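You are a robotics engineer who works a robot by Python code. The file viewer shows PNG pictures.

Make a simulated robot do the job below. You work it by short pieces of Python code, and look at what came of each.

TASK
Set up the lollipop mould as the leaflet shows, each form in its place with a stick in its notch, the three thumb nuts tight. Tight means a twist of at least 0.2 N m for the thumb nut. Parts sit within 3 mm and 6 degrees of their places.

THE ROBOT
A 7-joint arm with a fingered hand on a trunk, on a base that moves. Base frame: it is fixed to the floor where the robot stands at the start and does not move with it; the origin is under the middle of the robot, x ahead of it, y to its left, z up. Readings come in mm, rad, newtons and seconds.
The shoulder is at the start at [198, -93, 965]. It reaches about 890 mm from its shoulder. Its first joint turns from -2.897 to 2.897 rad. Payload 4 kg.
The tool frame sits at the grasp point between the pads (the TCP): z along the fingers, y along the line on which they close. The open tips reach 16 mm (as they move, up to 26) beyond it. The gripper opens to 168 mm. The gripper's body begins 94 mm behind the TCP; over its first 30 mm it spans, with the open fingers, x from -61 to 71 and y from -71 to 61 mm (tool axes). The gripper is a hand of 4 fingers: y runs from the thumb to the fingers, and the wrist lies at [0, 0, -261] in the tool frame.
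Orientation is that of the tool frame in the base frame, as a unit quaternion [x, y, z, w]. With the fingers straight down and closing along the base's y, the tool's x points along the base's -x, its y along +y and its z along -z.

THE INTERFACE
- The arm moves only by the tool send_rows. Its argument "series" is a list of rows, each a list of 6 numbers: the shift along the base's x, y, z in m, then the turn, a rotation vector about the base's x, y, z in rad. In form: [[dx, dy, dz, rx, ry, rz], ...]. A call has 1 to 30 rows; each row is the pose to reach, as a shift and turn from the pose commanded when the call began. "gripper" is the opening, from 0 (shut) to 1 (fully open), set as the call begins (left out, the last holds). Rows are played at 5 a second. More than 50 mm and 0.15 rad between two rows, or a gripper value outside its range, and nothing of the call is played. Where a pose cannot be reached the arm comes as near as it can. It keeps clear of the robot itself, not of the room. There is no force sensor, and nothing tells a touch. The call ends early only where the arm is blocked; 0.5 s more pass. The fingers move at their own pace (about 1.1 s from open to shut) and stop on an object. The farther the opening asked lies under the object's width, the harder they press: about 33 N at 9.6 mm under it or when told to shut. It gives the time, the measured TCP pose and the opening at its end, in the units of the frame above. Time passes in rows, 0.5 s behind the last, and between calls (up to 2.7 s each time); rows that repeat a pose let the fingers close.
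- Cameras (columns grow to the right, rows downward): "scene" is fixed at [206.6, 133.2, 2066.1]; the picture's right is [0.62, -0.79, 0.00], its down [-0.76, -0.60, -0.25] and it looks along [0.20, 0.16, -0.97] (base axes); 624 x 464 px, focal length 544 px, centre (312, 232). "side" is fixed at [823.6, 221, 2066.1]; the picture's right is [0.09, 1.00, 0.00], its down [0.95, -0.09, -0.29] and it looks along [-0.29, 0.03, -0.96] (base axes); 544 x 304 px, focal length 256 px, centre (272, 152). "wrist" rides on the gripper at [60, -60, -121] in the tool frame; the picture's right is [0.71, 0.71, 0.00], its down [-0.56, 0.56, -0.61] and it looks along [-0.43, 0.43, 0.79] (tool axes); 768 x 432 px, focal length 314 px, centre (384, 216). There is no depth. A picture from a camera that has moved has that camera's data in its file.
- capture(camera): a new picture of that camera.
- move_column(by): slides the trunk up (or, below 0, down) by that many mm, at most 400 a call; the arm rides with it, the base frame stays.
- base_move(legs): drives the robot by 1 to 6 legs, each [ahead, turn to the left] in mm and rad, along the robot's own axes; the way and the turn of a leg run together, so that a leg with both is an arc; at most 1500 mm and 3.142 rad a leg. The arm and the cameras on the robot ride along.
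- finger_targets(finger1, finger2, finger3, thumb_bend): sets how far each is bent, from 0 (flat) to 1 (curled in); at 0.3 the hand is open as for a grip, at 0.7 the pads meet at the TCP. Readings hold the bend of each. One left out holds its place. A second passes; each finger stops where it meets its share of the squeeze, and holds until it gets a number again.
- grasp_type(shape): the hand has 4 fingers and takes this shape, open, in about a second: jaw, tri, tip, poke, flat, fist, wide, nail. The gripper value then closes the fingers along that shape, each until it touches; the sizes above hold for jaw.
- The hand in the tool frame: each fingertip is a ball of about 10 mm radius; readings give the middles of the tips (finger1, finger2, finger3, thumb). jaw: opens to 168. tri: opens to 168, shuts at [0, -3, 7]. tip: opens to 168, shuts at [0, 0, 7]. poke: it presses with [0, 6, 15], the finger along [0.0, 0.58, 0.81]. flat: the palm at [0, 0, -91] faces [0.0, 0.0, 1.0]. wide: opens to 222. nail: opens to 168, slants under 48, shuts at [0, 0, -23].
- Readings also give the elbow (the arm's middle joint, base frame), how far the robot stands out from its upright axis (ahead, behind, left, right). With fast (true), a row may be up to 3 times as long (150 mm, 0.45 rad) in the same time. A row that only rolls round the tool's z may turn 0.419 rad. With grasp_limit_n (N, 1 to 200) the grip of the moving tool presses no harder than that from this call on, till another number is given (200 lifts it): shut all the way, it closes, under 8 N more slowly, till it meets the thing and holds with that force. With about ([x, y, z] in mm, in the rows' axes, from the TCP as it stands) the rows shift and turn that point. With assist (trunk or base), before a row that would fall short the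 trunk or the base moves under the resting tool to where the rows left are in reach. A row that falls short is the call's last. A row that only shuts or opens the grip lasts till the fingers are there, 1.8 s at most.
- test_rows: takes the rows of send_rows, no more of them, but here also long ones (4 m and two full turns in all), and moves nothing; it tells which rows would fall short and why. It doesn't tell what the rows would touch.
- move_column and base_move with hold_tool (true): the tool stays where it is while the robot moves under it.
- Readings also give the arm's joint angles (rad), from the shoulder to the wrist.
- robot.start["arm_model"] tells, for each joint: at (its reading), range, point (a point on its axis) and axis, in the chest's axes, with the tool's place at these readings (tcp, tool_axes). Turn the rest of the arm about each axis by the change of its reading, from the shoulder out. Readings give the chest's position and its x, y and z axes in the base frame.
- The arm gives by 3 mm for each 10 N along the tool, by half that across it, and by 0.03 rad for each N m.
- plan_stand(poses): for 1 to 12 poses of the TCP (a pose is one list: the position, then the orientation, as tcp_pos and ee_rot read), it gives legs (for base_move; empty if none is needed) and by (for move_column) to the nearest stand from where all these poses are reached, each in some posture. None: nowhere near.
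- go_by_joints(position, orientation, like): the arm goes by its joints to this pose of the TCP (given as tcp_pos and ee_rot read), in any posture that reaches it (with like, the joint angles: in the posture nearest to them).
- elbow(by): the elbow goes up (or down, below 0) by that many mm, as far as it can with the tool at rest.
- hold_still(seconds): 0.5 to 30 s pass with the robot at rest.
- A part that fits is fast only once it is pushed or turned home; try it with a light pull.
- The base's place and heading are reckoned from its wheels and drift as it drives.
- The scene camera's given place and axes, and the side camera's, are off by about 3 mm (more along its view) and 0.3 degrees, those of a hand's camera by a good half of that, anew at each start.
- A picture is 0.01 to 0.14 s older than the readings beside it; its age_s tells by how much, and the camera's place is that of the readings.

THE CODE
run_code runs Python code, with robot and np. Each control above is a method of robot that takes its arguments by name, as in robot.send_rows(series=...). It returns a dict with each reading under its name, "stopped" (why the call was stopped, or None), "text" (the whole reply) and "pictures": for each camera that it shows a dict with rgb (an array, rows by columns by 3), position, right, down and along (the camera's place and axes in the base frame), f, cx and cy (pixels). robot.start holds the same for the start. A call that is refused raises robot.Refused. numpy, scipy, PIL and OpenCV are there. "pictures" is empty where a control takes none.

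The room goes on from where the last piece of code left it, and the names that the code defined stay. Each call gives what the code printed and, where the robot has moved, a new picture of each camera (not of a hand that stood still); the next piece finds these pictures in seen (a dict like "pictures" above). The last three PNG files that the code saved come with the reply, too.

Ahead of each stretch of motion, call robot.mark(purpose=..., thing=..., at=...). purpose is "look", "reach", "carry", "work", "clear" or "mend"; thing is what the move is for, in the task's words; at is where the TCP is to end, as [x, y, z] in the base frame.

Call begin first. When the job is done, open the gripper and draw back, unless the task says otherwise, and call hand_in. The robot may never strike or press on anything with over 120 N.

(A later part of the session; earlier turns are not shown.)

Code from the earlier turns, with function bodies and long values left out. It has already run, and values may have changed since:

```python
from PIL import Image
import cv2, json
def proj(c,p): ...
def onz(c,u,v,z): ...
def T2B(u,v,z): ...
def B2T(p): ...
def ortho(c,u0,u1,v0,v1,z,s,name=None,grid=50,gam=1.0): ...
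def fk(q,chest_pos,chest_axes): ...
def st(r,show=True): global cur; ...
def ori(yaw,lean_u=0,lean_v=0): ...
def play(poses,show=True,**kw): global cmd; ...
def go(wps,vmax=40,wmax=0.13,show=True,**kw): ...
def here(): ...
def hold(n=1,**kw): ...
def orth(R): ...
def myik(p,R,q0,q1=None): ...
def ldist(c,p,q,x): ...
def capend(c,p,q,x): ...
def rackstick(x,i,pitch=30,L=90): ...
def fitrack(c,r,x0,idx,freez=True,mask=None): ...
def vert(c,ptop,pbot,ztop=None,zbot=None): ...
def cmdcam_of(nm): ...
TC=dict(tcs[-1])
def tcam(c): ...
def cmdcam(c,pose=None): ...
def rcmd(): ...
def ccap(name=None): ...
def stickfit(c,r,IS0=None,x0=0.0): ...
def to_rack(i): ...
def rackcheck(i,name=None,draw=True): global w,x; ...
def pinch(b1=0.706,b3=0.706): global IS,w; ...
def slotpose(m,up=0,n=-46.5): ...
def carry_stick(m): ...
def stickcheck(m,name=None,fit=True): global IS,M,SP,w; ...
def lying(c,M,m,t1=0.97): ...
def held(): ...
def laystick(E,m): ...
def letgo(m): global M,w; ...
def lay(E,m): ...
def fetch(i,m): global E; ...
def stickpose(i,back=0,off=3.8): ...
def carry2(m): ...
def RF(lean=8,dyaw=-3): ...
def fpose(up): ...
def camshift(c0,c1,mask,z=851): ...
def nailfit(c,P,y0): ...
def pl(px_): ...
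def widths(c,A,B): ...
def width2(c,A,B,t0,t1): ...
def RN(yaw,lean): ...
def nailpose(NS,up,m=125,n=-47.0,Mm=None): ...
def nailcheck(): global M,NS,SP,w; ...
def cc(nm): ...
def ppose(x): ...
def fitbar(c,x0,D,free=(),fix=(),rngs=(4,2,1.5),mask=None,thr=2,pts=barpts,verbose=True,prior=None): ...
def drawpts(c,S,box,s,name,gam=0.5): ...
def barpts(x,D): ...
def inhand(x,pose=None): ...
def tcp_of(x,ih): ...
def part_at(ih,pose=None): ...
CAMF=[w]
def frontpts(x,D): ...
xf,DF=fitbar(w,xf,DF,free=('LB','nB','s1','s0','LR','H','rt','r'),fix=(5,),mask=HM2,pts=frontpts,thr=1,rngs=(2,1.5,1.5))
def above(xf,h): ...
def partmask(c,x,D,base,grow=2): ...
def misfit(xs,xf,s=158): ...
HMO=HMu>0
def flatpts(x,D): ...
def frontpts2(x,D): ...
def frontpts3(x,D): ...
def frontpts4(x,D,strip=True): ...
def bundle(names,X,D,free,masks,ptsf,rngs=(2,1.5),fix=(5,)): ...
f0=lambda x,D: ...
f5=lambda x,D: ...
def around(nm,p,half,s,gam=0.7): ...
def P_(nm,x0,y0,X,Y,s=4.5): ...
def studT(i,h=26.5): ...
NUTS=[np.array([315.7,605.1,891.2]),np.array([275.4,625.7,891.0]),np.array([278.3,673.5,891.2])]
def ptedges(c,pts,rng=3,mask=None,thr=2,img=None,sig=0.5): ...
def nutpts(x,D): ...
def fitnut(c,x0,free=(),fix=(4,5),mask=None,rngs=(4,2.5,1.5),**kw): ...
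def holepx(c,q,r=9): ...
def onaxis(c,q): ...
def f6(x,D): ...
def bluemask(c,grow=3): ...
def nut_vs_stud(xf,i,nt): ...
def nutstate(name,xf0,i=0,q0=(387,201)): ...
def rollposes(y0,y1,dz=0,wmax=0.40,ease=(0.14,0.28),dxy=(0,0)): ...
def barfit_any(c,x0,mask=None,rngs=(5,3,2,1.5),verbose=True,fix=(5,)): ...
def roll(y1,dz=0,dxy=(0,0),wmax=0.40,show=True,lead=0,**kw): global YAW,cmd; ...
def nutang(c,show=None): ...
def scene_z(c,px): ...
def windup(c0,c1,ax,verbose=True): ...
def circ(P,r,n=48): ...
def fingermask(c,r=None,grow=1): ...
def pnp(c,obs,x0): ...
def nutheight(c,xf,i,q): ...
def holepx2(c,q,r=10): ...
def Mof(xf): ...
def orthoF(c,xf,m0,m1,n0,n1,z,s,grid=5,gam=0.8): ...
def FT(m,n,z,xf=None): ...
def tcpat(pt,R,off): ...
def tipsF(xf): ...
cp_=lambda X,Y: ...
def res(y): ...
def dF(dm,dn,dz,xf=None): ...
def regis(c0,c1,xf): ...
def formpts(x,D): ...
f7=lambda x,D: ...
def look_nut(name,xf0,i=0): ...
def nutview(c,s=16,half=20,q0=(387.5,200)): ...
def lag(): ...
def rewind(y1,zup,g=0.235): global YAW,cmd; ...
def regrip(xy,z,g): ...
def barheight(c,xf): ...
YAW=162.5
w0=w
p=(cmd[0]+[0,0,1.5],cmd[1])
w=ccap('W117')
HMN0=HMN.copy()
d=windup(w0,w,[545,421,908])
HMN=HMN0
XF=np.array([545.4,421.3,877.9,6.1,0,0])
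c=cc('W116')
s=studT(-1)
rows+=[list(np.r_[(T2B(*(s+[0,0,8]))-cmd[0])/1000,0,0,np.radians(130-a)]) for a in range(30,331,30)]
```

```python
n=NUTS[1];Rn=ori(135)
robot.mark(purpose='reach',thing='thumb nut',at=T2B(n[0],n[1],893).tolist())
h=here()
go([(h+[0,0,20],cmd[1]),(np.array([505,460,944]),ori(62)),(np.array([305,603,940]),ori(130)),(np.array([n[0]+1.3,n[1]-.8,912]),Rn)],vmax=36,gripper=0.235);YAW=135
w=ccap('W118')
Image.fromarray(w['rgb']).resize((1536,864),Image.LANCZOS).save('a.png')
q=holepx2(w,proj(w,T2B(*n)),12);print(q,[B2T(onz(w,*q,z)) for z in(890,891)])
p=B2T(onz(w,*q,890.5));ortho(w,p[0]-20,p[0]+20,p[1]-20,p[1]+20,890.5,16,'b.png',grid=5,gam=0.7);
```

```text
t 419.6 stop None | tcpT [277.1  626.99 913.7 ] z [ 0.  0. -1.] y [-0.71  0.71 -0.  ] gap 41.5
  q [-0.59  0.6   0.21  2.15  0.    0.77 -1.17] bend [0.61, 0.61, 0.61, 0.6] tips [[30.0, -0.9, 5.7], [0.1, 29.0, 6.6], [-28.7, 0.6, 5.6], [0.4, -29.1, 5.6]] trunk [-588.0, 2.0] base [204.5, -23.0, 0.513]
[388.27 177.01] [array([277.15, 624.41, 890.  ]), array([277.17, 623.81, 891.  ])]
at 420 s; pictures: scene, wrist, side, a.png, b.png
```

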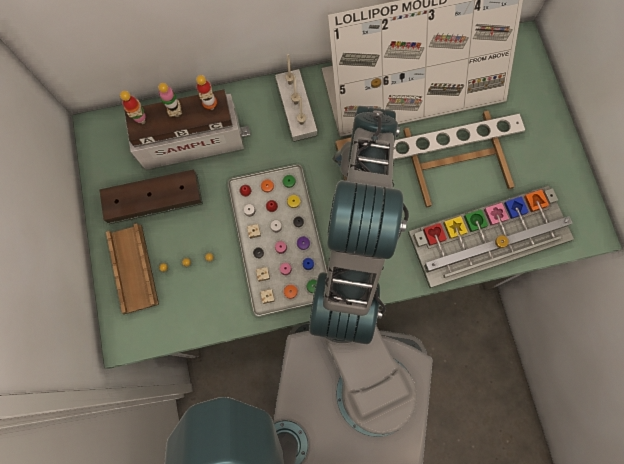

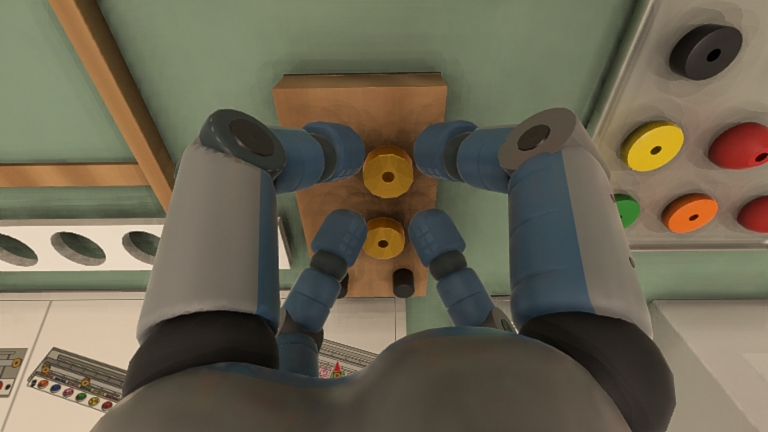

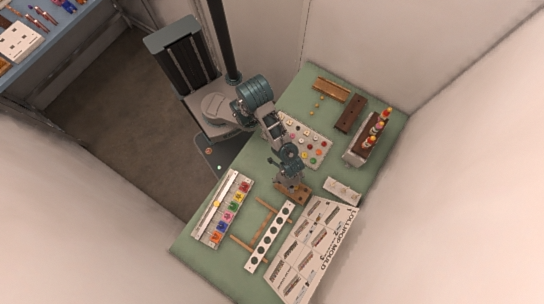

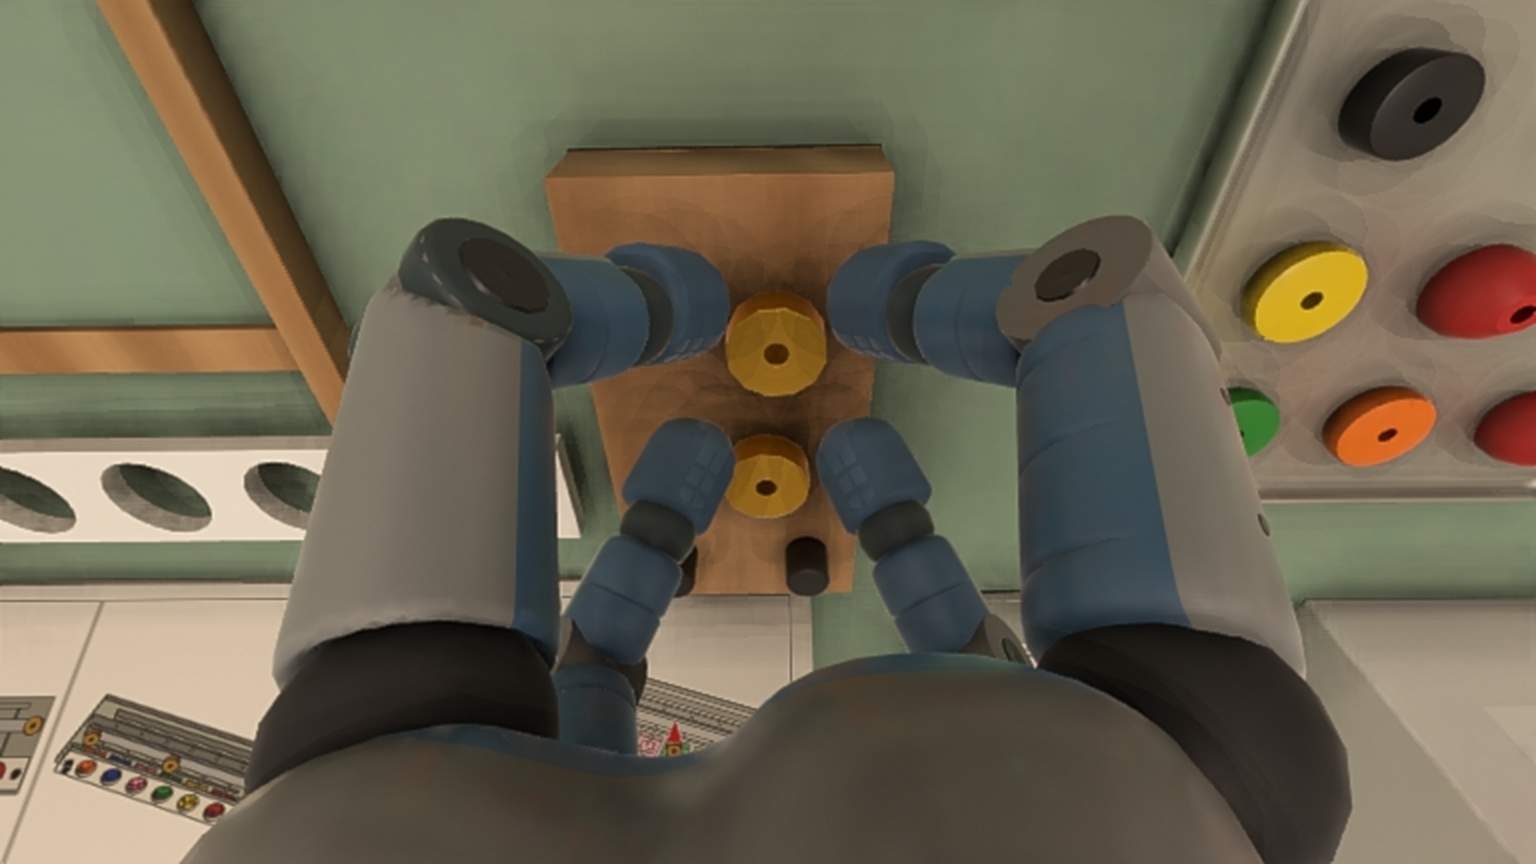

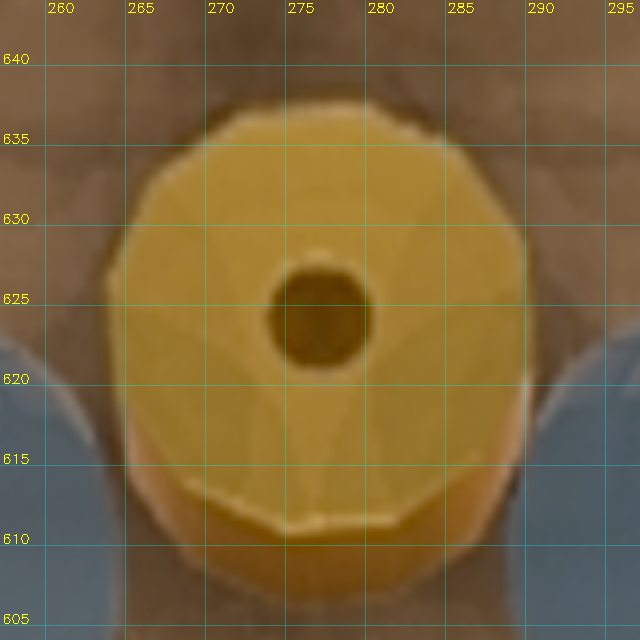

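```python
Rn=ori(125.5);YAW=125.5
go([(np.array([276.3,624.7,902]),Rn),(np.array([276.3,624.7,892.0]),Rn)],vmax=9)
w0=ccap('W119');print(onaxis(w0,holepx2(w0,(388,199))))
hold(2,gripper=0.125)
w=ccap('W120')
Image.fromarray(np.hstack([nutview(w0),nutview(w)])).save('b.png')
```

```text
t 421.1 stop None | tcpT [275.81 626.04 893.  ] z [ 0.  0. -1.] y [-0.58  0.82  0.  ] gap 41.5
  q [-0.6   0.63  0.26  2.17  0.    0.7  -1.01] bend [0.61, 0.61, 0.61, 0.6] tips [[30.0, -0.9, 5.7], [0.1, 29.0, 6.6], [-28.7, 0.6, 5.6], [0.4, -29.1, 5.6]] trunk [-588.0, 2.0] base [204.5, -23.0, 0.513]
[-0.29 -0.27  1.58]
t 422.0 stop None | tcpT [276.   625.81 892.6 ] z [ 0.  0. -1.] y [-0.58  0.82  0.  ] gap 24.4
  q [-0.6   0.62  0.27  2.17  0.    0.71 -1.01] bend [0.66, 0.65, 0.65, 0.65] tips [[19.7, 0.4, 4.9], [-0.3, 19.8, 5.9], [-20.2, -0.8, 4.8], [0.2, -19.1, 5.9]] trunk [-588.0, 2.0] base [204.5, -23.0, 0.513]
at 422 s; pictures: scene, wrist, side, b.png
```

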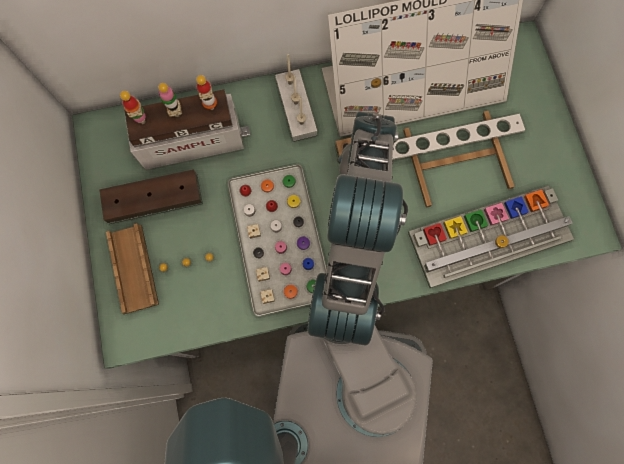

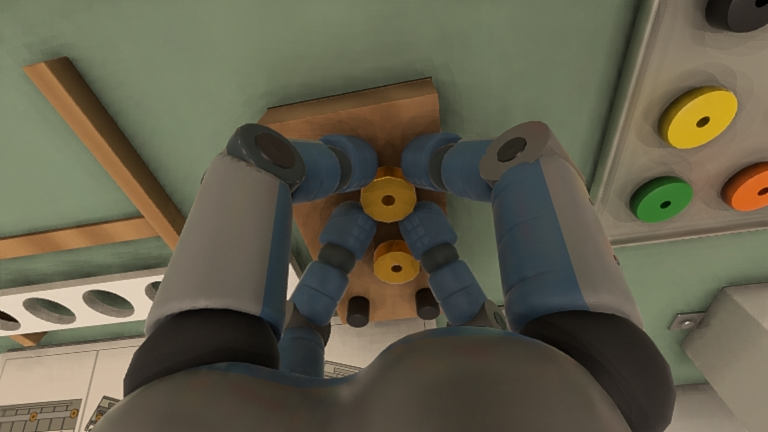

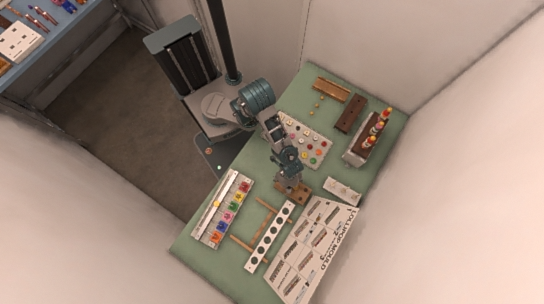

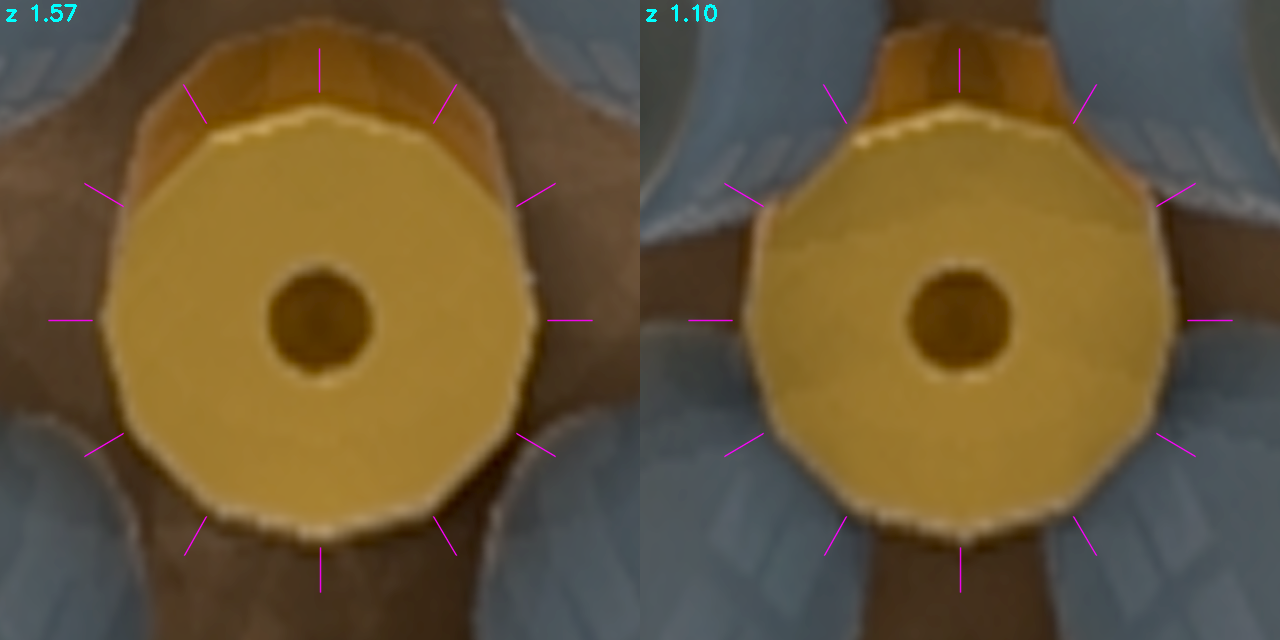

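```python
s=studT(-1);Rm=ori(147)
robot.mark(purpose='carry',thing='thumb nut',at=T2B(*(s+[0,0,8])).tolist())
h=here()
go([(h+[0,0,18],Rn),(np.array([h[0]+10,h[1]-18,932]),ori(127)),(np.array([s[0]-16,s[1]+30,938]),ori(145)),(np.array([s[0]-1,s[1],925]),Rm)],vmax=26);YAW=147
def look_held(name,xf0,i,rngs=(5,3,2,1.5)):
    w=ccap(name);CAMF[0]=w;q=holepx2(w,(387.5,200));nt=onaxis(w,q)
    xf,_=fitbar(w,xf0,DF,mask=HMN|bluemask(w,2)&HMO,pts=f7,thr=1,rngs=rngs);o,R=ppose(xf)
    d=R.T@(cmd[0]+cmd[1]@nt-o)-[158*i,0,13.5];print('in hand',nt.round(2),'nut top off stud, over bar',d.round(2));return w,xf,d
w,xf,d=look_held('W121',XF,-1)
drawpts(w,f7(xf,DF),(0,0,768,330),2.4,'a.png',0.8);
```

```text
t 425.0 stop None | tcpT [387.8 404.1 923.5] z [-0.  0. -1.] y [-0.83  0.55  0.  ] gap 24.1
  q [-0.49  1.38 -0.13  2.51 -0.01  0.76 -2.25] bend [0.66, 0.65, 0.66, 0.65] tips [[18.8, -0.2, 4.8], [-0.3, 19.8, 5.9], [-19.3, -1.0, 5.3], [0.2, -19.1, 5.9]] trunk [-588.0, 2.0] base [204.5, -23.0, 0.513]
part [545.13 421.8  880.23   6.54  -0.27  -0.08] {} n 189 med 0.12 {np.str_('baseend'): (14, 0.1), np.str_('basefront'): (37, -0.1), np.str_('formback'): (15, -0.13), np.str_('formfront'): (18, 0.35), np.str_('formside'): (31, 0.08), np.str_('stop0'): (37, -0.02), np.str_('stop1'): (37, -0.01)}
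in hand [-0.21 -0.2   0.06] nut top off stud, over bar [-0.71  0.79 30.47]
at 425 s; pictures: scene, wrist, side, a.png
```

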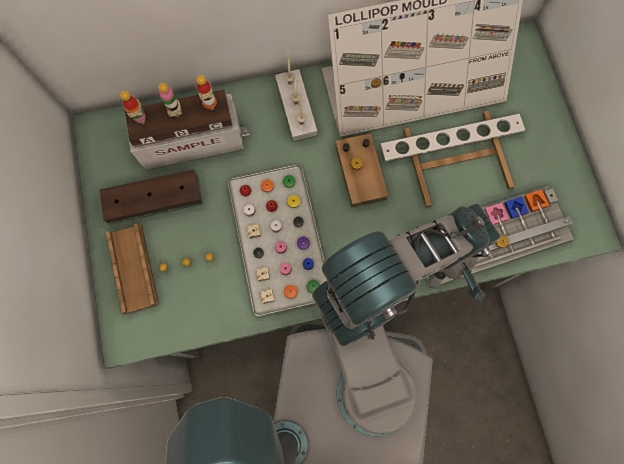

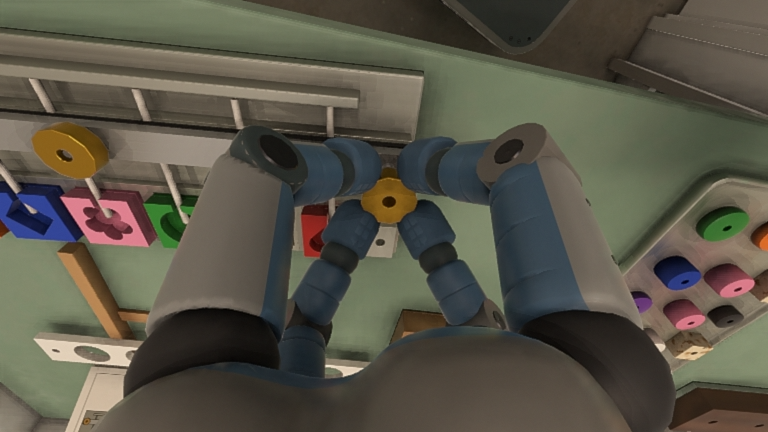

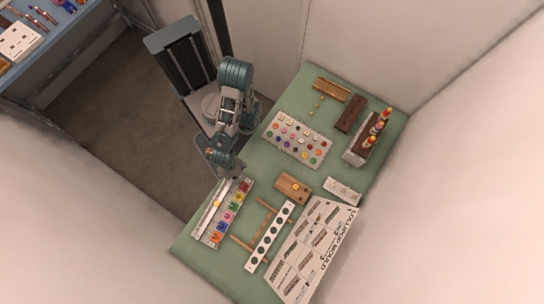

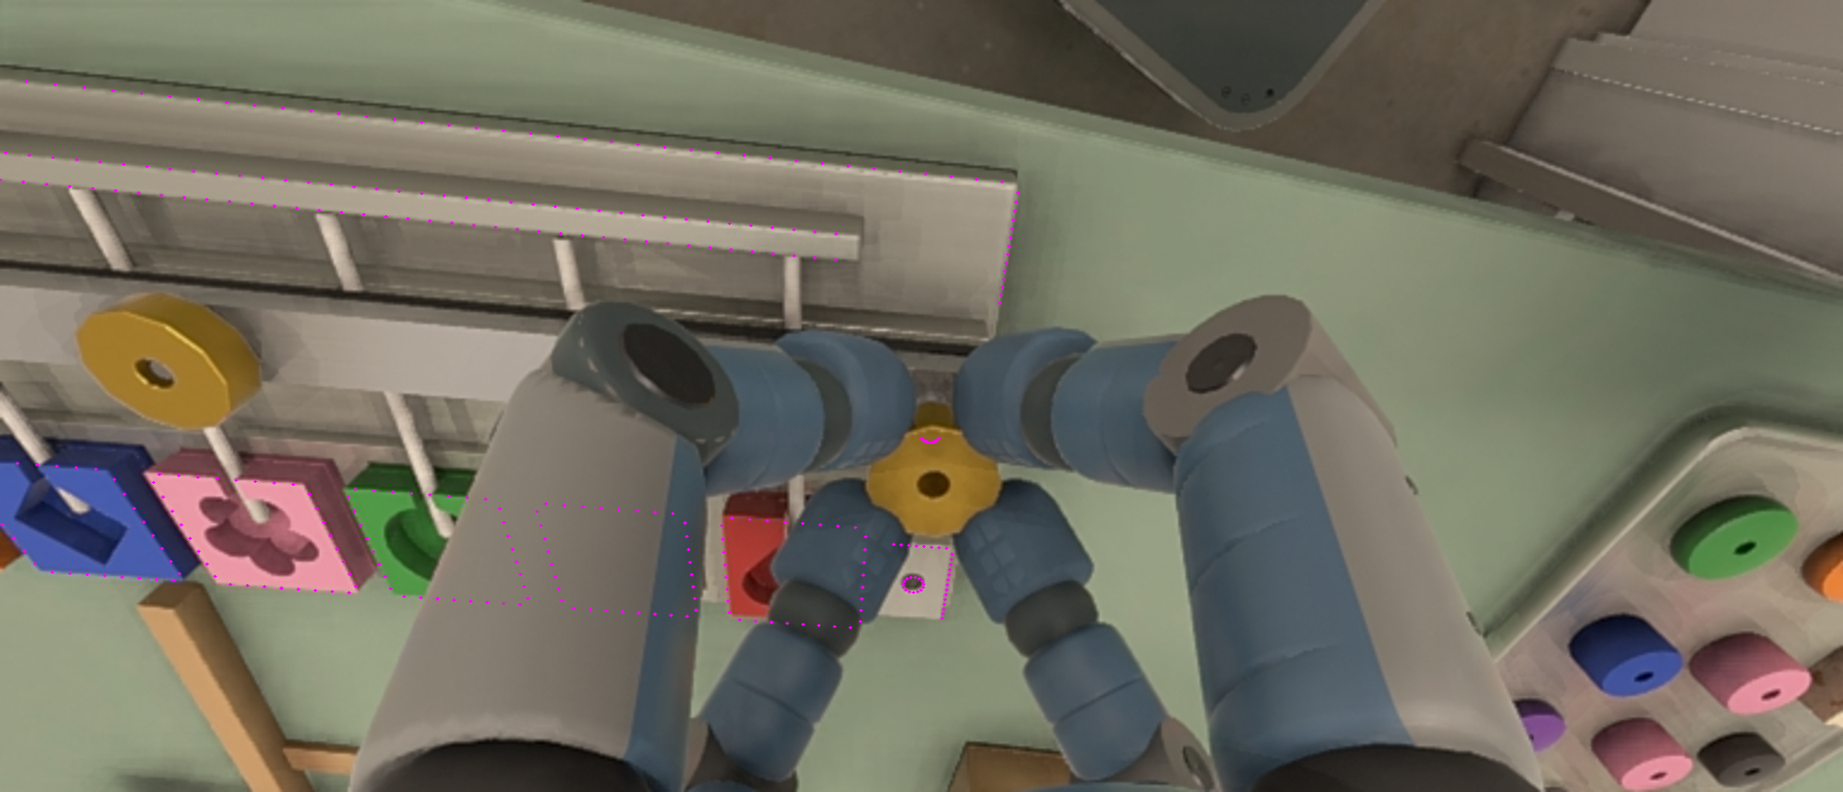

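```python
h=here()+dF(-d[0],-d[1],0)
go([(h+[0,0,-1.8],Rm),(h+[0,0,-(d[2]-19.3)],Rm)],vmax=2.5)
def look_held(name,xf0,i,rngs=(5,3,2,1.5)):
    w=ccap(name);CAMF[0]=w;q=holepx2(w,(387.5,200));nt=onaxis(w,q);m=HMN.copy();m[222:300,372:402]=False;m|=bluemask(w,2)&HMO
    xf,_=fitbar(w,xf0,DF,mask=m,pts=f7,thr=1,rngs=rngs,verbose=False);o,R=ppose(xf)
    d=R.T@(cmd[0]+cmd[1]@nt-o)-[158*i,0,13.5];print('mould',xf.round(2),'in hand',nt.round(2),'nut top off stud, over bar',d.round(2));return w,xf,d
w,xf,d=look_held('W122',xf,-1);lag()
Image.fromarray(nutview(w)).save('b.png')
```

```text
t 426.7 stop None | tcpT [388.3  404.13 912.  ] z [-0.01  0.01 -1.  ] y [-0.84  0.54  0.01] gap 24.0
  q [-0.62  1.53 -0.01  2.43 -0.01  0.72 -2.27] bend [0.66, 0.65, 0.66, 0.65] tips [[19.0, -0.1, 6.3], [-0.3, 19.8, 5.9], [-19.3, -1.0, 5.3], [0.8, -18.1, 6.3]] trunk [-587.0, 3.0] base [204.5, -23.0, 0.513]
mould [545.03 420.36 879.43   5.89   0.22  -0.28] in hand [-0.16 -0.15  0.05] nut top off stud, over bar [ 0.53 -0.51 21.45]
lag deg [0.45 0.07 0.19]
at 427 s; pictures: scene, wrist, side, b.png
```

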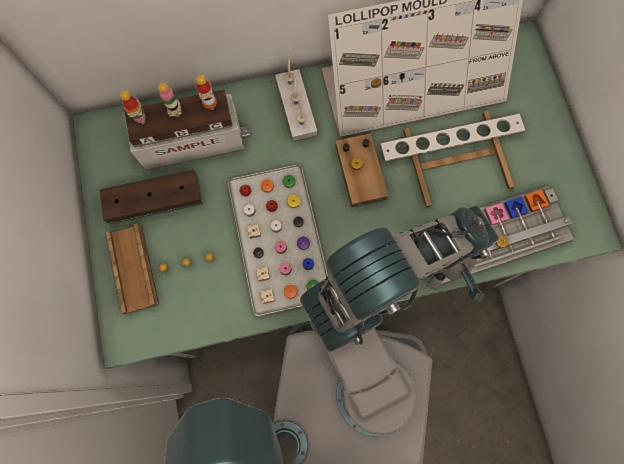

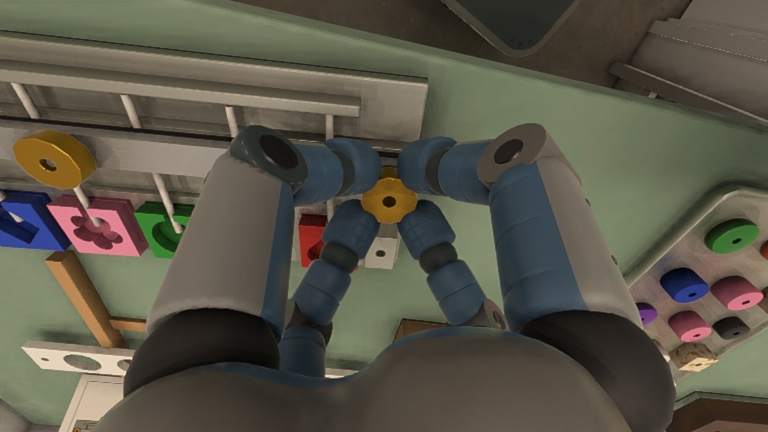

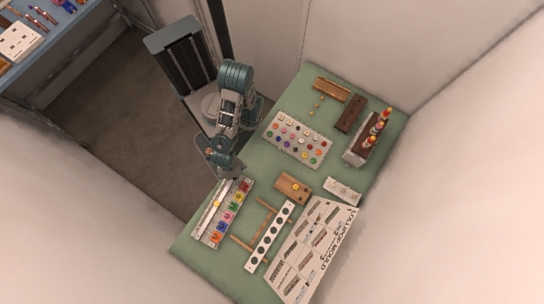

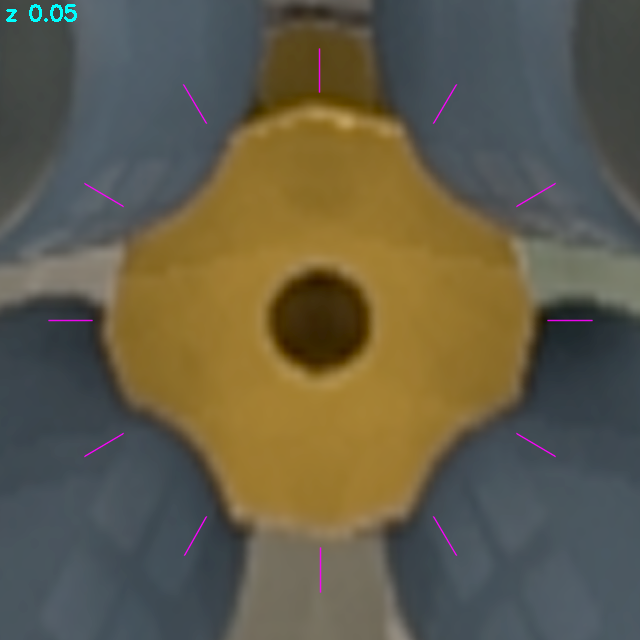

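```python
robot.mark(purpose='work',thing='thumb nut',at=T2B(*(here()-[0,0,4])).tolist())
go([(here()+dF(-0.3,0.3,-2.4),Rm)],vmax=2)
w,xf,d=look_held('W123',xf,-1);lag();print(here())
roll(YAW-300,dz=-1.0,wmax=0.35)
w1=ccap('W124');lag()
Image.fromarray(np.hstack([nutview(w),nutview(w1)])).save('b.png')
```

```text
t 427.8 stop None | tcpT [387.89 404.31 911.  ] z [-0.  0. -1.] y [-0.84  0.54  0.  ] gap 23.9
  q [-0.62  1.53 -0.01  2.44 -0.    0.71 -2.27] bend [0.66, 0.65, 0.66, 0.65] tips [[19.0, -0.1, 6.3], [-0.3, 19.8, 5.9], [-19.3, -1.0, 5.3], [-0.2, -18.8, 5.5]] trunk [-587.0, 3.0] base [204.5, -23.0, 0.513]
mould [544.98 420.54 879.46   5.91   0.18  -0.26] in hand [-0.16 -0.15  0.24] nut top off stud, over bar [ 0.23 -0.32 18.73]
lag deg [ 0.24 -0.08  0.19]
[387.75 404.07 911.43]
t 431.7 stop None | tcpT [387.44 404.84 911.1 ] z [ 0. -0. -1.] y [-0.89 -0.45  0.  ] gap 23.8
  q [-0.61  1.51 -0.02  2.44  0.    0.72  2.98] bend [0.66, 0.65, 0.66, 0.65] tips [[19.0, -0.1, 6.3], [-0.3, 19.8, 5.9], [-19.9, 0.6, 4.9], [-0.2, -18.8, 5.5]] trunk [-587.0, 3.0] base [204.5, -23.0, 0.513]
lag deg [-0.23  0.11 -0.21]
at 432 s; pictures: scene, wrist, side, b.png
```

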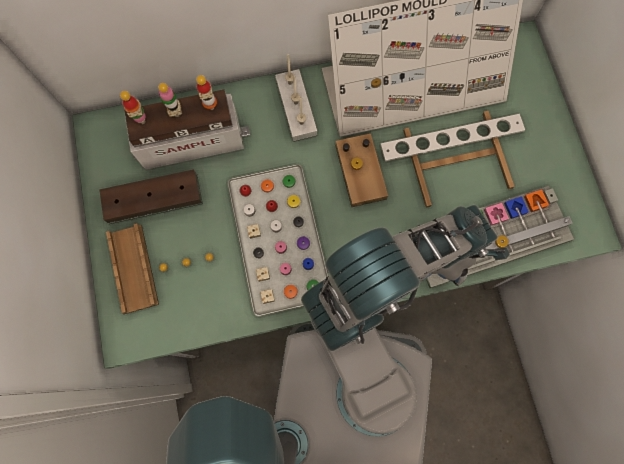

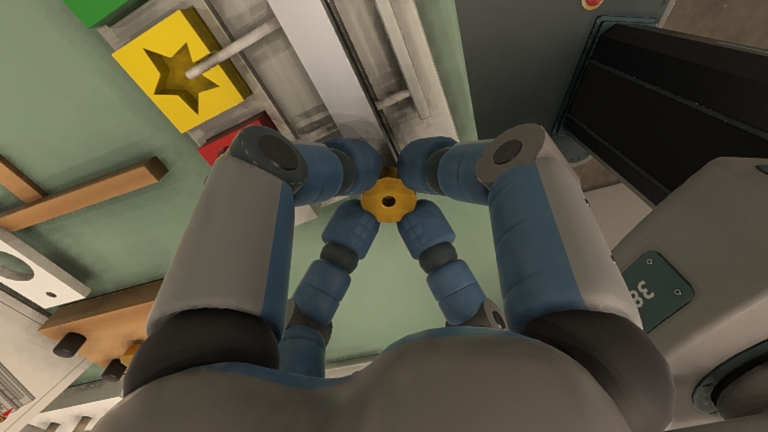

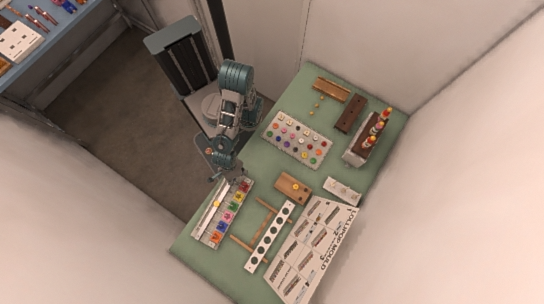

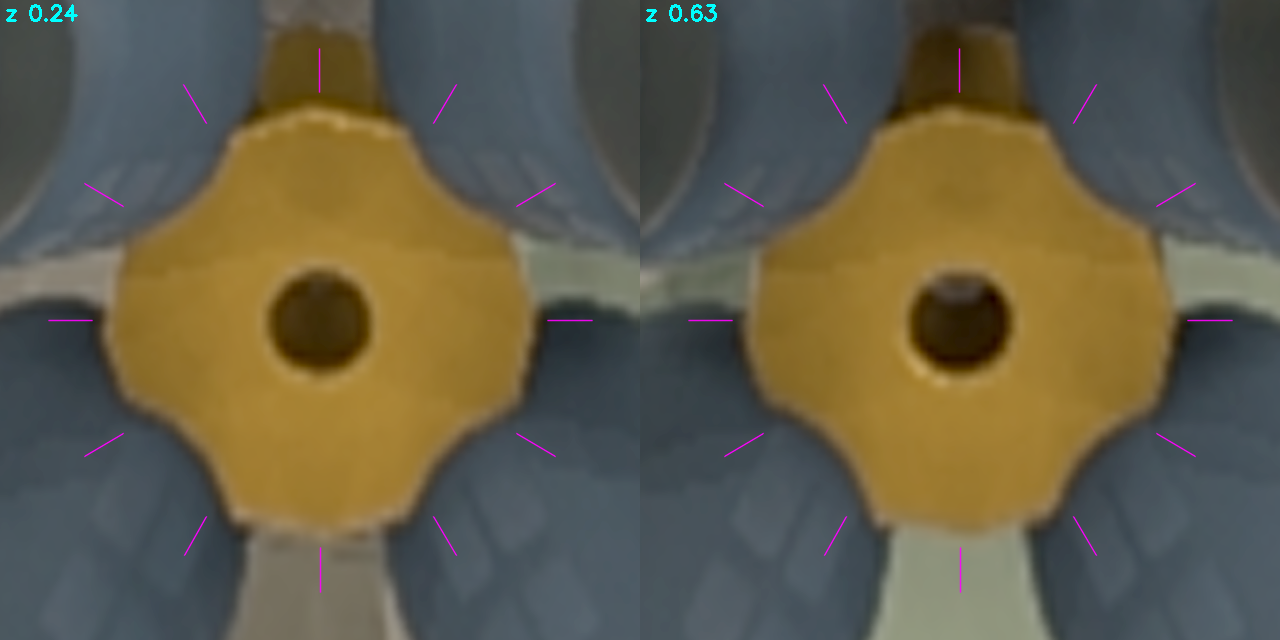

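```python
rewind(177,915)
def look_nut(name,xf0,i=0,h0=30):
    w=ccap(name);CAMF[0]=w;m=fingermask(w,cur,1);m[160:225,352:420]=True
    xf,_=fitbar(w,xf0,DF,mask=m,pts=f7,thr=1,rngs=(4,3,2,1.5),verbose=False);o,R=ppose(xf)
    q=holepx2(w,proj(w,o+R@[158*i,0,h0]));hn=nutheight(w,xf,i,q)
    ax=R.T@(cmd[0]+cmd[1]@[-.5,-.5,0]-o)-[158*i,0,13.5];print('mould',xf.round(2),'hand axis off stud, height over bar',ax.round(2));return w,xf,ax,hn,q
w,xf,ax,hn,q=look_nut('W125',xf,-1,31.3)
Image.fromarray(nutview(w,q0=q)).save('b.png');drawpts(w,f7(xf,DF),(0,0,768,330),2,'a.png',0.8);
```

```text
t 436.0 stop None | tcpT [387.33 403.58 913.4 ] z [-0.  0. -1.] y [-1.    0.05  0.  ] gap 38.2
  q [-0.57  1.48 -0.06  2.47 -0.    0.74 -2.79] bend [0.61, 0.61, 0.61, 0.61] tips [[29.7, 0.1, 6.5], [-0.1, 29.1, 6.2], [-29.1, 0.7, 6.5], [0.7, -29.1, 7.1]] trunk [-584.0, 6.0] base [204.5, -23.0, 0.513]
nut top over rail 31.92, over bar 18.42, miss 0.01
mould [545.75 421.71 879.28   5.69   0.52   0.14] hand axis off stud, height over bar [-0.07 -1.37 23.65]
at 436 s; pictures: scene, wrist, side, b.png, a.png
```

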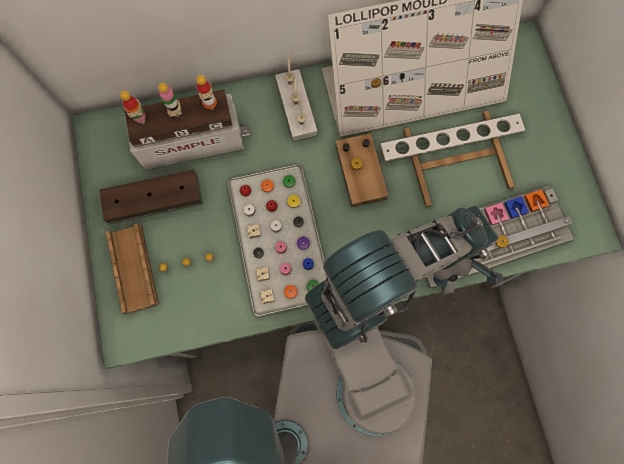

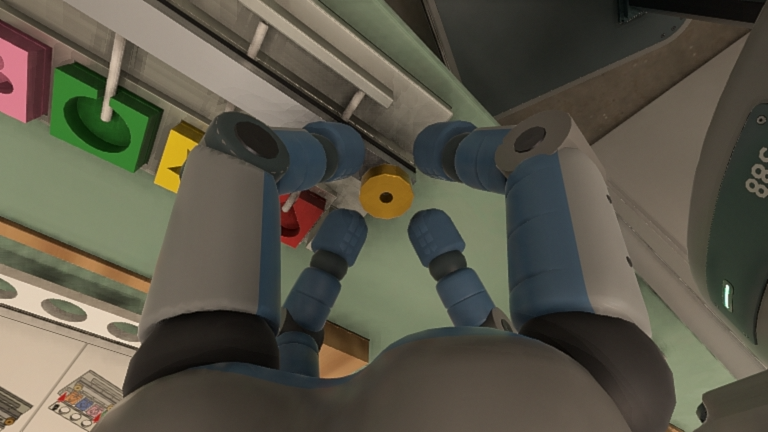

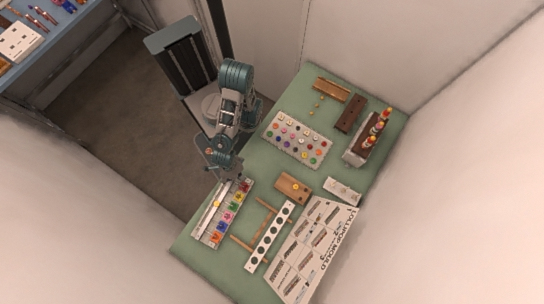

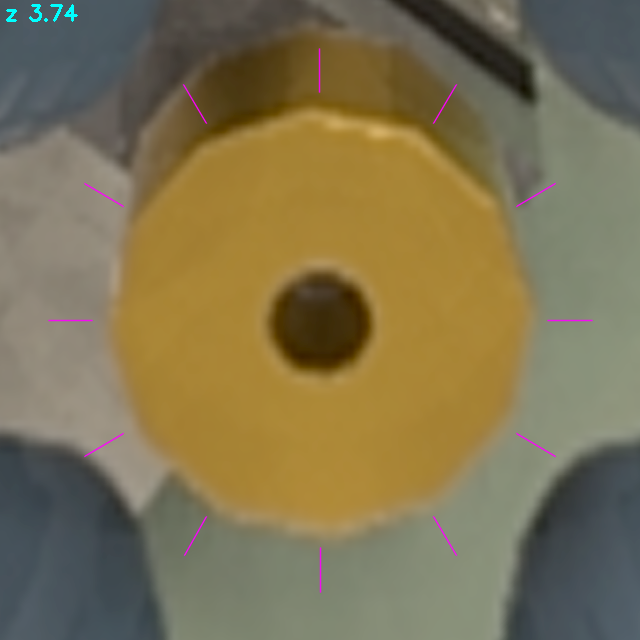

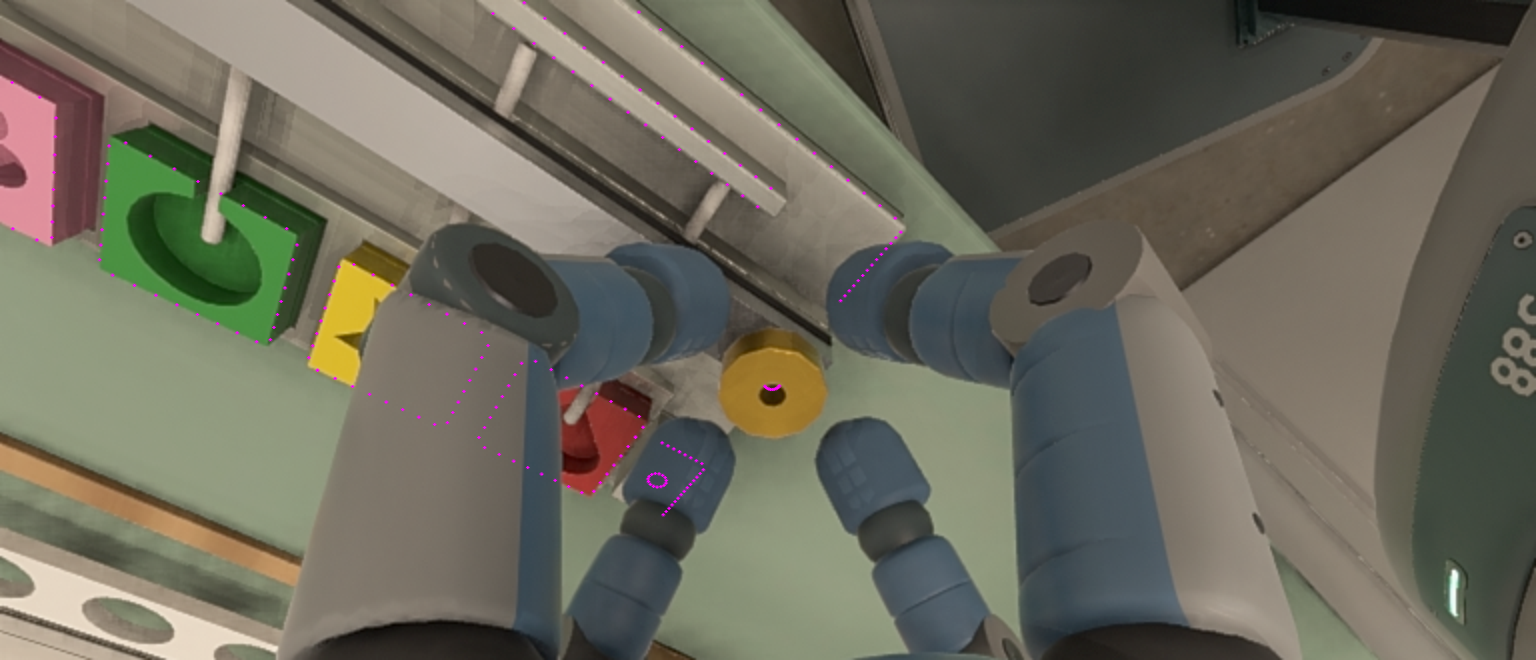

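```python
NV=[126]
def nm():
    NV[0]+=1;return 'W%d'%(NV[0]-1)
def stroke(i,xf,ax,hn,ang=330,g=0.125,back=True,gain=0.6,ystart=None):
    "grip the nut at a safe height, turn it, let go and wind back"
    y0=YAW if ystart is None else ystart;h=here();want=max(hn-13.5+1.4,18.6);tgt=h+dF(-gain*ax[0],-gain*ax[1],want-ax[2]);zup=tgt[2]+4.5
    regrip(tgt[:2],tgt[2],g);w0=ccap(nm())
    r=roll(YAW-ang,dz=-0.5*ang/330 if want>18.7 else 0.2,wmax=0.38,show=False);w1=ccap(nm());l=lag();print('J',cur['joint angles'],cur['trunk travel left (down, up)'],'z',cur['tcp_pos'][2])
    ims=[nutview(w0),nutview(w1)]
    if r['stopped'] or l>0.6 or not back: return None,ims
    rewind(y0,zup);out=look_nut(nm(),xf,i,hn-ang/360);ims.append(nutview(out[0],q0=out[4]));return out,ims
pics=[]
for k in range(2):
    out,ims=stroke(-1,xf,ax,hn);pics.append(np.hstack(ims+[ims[0]*0]*(3-len(ims))))
    if out is None: break
    w,xf,ax,hn,q=out
    if abs(xf[3]-6)>1.2: break
Image.fromarray(np.vstack(pics)).resize((1440,480*len(pics))).save('b.png')
```

```text
lag deg [ 0.02  0.16 -0.37]
J [-0.607, 1.501, -0.031, 2.445, 0.005, 0.73, 2.986] [-583.0, 7.0] z 909.3
t 446.8 stop None | tcpT [387.28 406.14 917.2 ] z [-0. -0. -1.] y [-1.    0.05  0.  ] gap 41.7
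  q [-0.52  1.41 -0.1   2.49  0.    0.76 -2.78] bend [0.61, 0.61, 0.61, 0.6] tips [[29.0, 0.0, 5.5], [0.4, 28.7, 7.1], [-28.8, 0.6, 6.1], [0.3, -29.9, 6.2]] trunk [-583.0, 7.0] base [204.5, -23.0, 0.513]
nut top over rail 30.00, over bar 16.50, miss 0.24
mould [545.4  420.57 878.84   5.77   0.68  -0.11] hand axis off stud, height over bar [ 0.55  0.59 25.21]
time: 452.0
tcp_pos: [556.4, 64.5, 906.9]
ee_rot: [0.457, 0.89, 0.0, 0.001]
finger_gap: 27.2
shape: jaw
bend: [0.66, 0.66, 0.66, 0.64]
fingertips: [[20.3, 0.2, 5.1], [-0.1, 18.8, 5.1], [-19.2, -0.6, 6.0], [-0.7, -19.7, 4.6]]
joint angles: [-0.606, 1.506, -0.037, 2.45, -0.002, 0.724, -1.012]
elbow: [354.2, 148.2, 1357.6]
joints allow a turn about the tool's z of: [4.014, -1.92]
trunk travel left (down, up): [-579.0, 11.0]
robot x, y, heading: [204.5, -23.0, 0.513]
stands out: [420.0, 262.0, 267.0, 267.0]
chest position: [205.7, -20.6, 1094.9]
chest axes: [[0.8723, 0.4889, -0.0004], [-0.4889, 0.8723, 0.0001], [0.0004, 0.0001, 1.0]]
stopped in row 7: the arm was blocked; the commanded pose is now the measured one
lag deg [0. 0. 0.]
J [-0.606, 1.506, -0.037, 2.45, -0.002, 0.724, -1.012] [-579.0, 11.0] z 906.9
at 452 s; pictures: scene, wrist, side, b.png
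```

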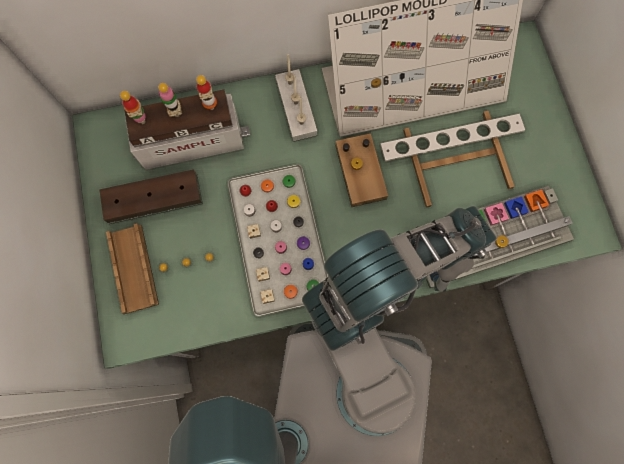

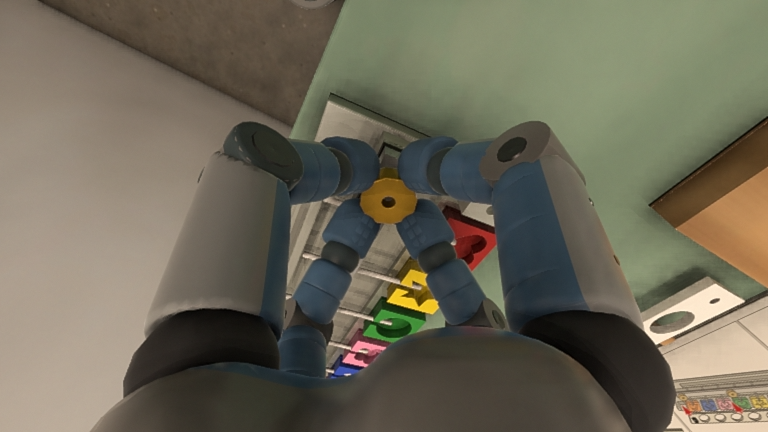

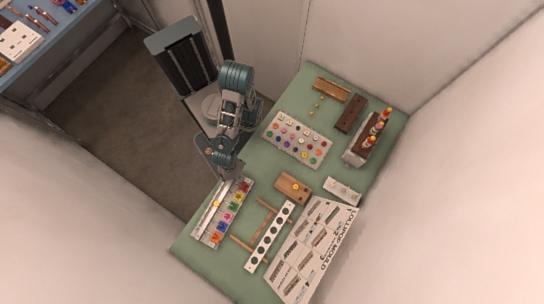

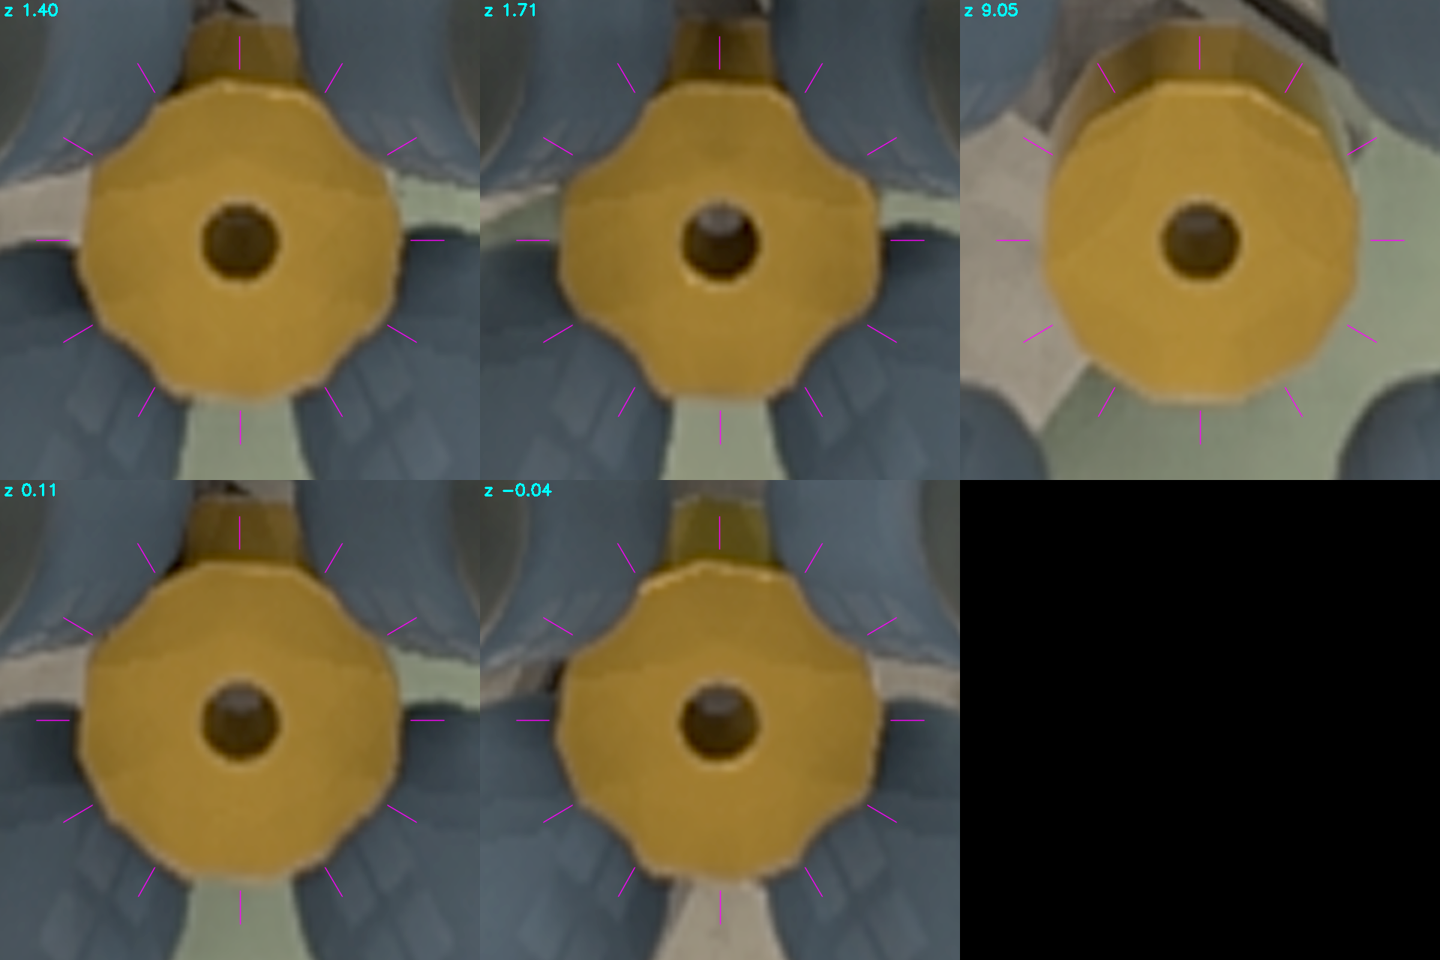

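```python
sd=robot.capture(camera='side')['pictures']['side'];sc=robot.capture(camera='scene')['pictures']['scene']
a=np.array(Image.fromarray(sd['rgb'][50:210,180:290]).resize((770,1120),Image.LANCZOS));b=np.array(Image.fromarray(sc['rgb'][190:350,290:450]).resize((1120,1120),Image.LANCZOS))
camp=cmd[0]+cmd[1]@TC['position']
J,A,t,Rt=fk(cur['joint angles'],np.array(cur['chest position']),cur['chest axes']);print('camera',B2T(camp));print(np.array([B2T(j) for j in J]).round(0))
for im,c,o in[(a,sd,(180,50)),(b,sc,(290,190))]:
    for P,col in[(camp,(255,0,255)),(J[1],(0,255,255)),(J[2],(255,255,0))]:
        q=(proj(c,P)-o)*7;cv2.circle(im,(int(q[0]),int(q[1])),6,col,2)
Image.fromarray(np.hstack([a,b])).save('a.png')
w=ccap(nm());CAMF[0]=w;m=HMN|bluemask(w,2)&HMO;m=fingermask(w,cur,0);m[160:225,352:420]=True
xq,_=fitbar(w,XF,DF,mask=m,pts=f7,thr=1,rngs=(4,3,2,1.5));print(YAW)
drawpts(w,f7(xq,DF),(230,70,560,390),3,'b.png',0.8);
```

```text
camera [ 313.25  359.07 1028.37]
[[ 193.  171.  935.]
 [ 154.  333. 1015.]
 [ 154.  333. 1095.]
 [ 179.  341. 1358.]
 [ 339.  391. 1224.]
 [ 386.  406. 1168.]
 [ 386.  406. 1098.]]
part [542.68 417.9  881.09   4.71   0.53  -2.15] {} n 54 med 0.27 {np.str_('baseend'): (14, 0.05), np.str_('basefront'): (3, 0.56), np.str_('formback'): (3, -0.11), np.str_('formfront'): (9, 0.08), np.str_('formside'): (17, 0.11), np.str_('stop0'): (7, 0.68), np.str_('stop1'): (1, -0.07)}
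75.34057809274607
at 452 s; pictures: a.png, b.png
```

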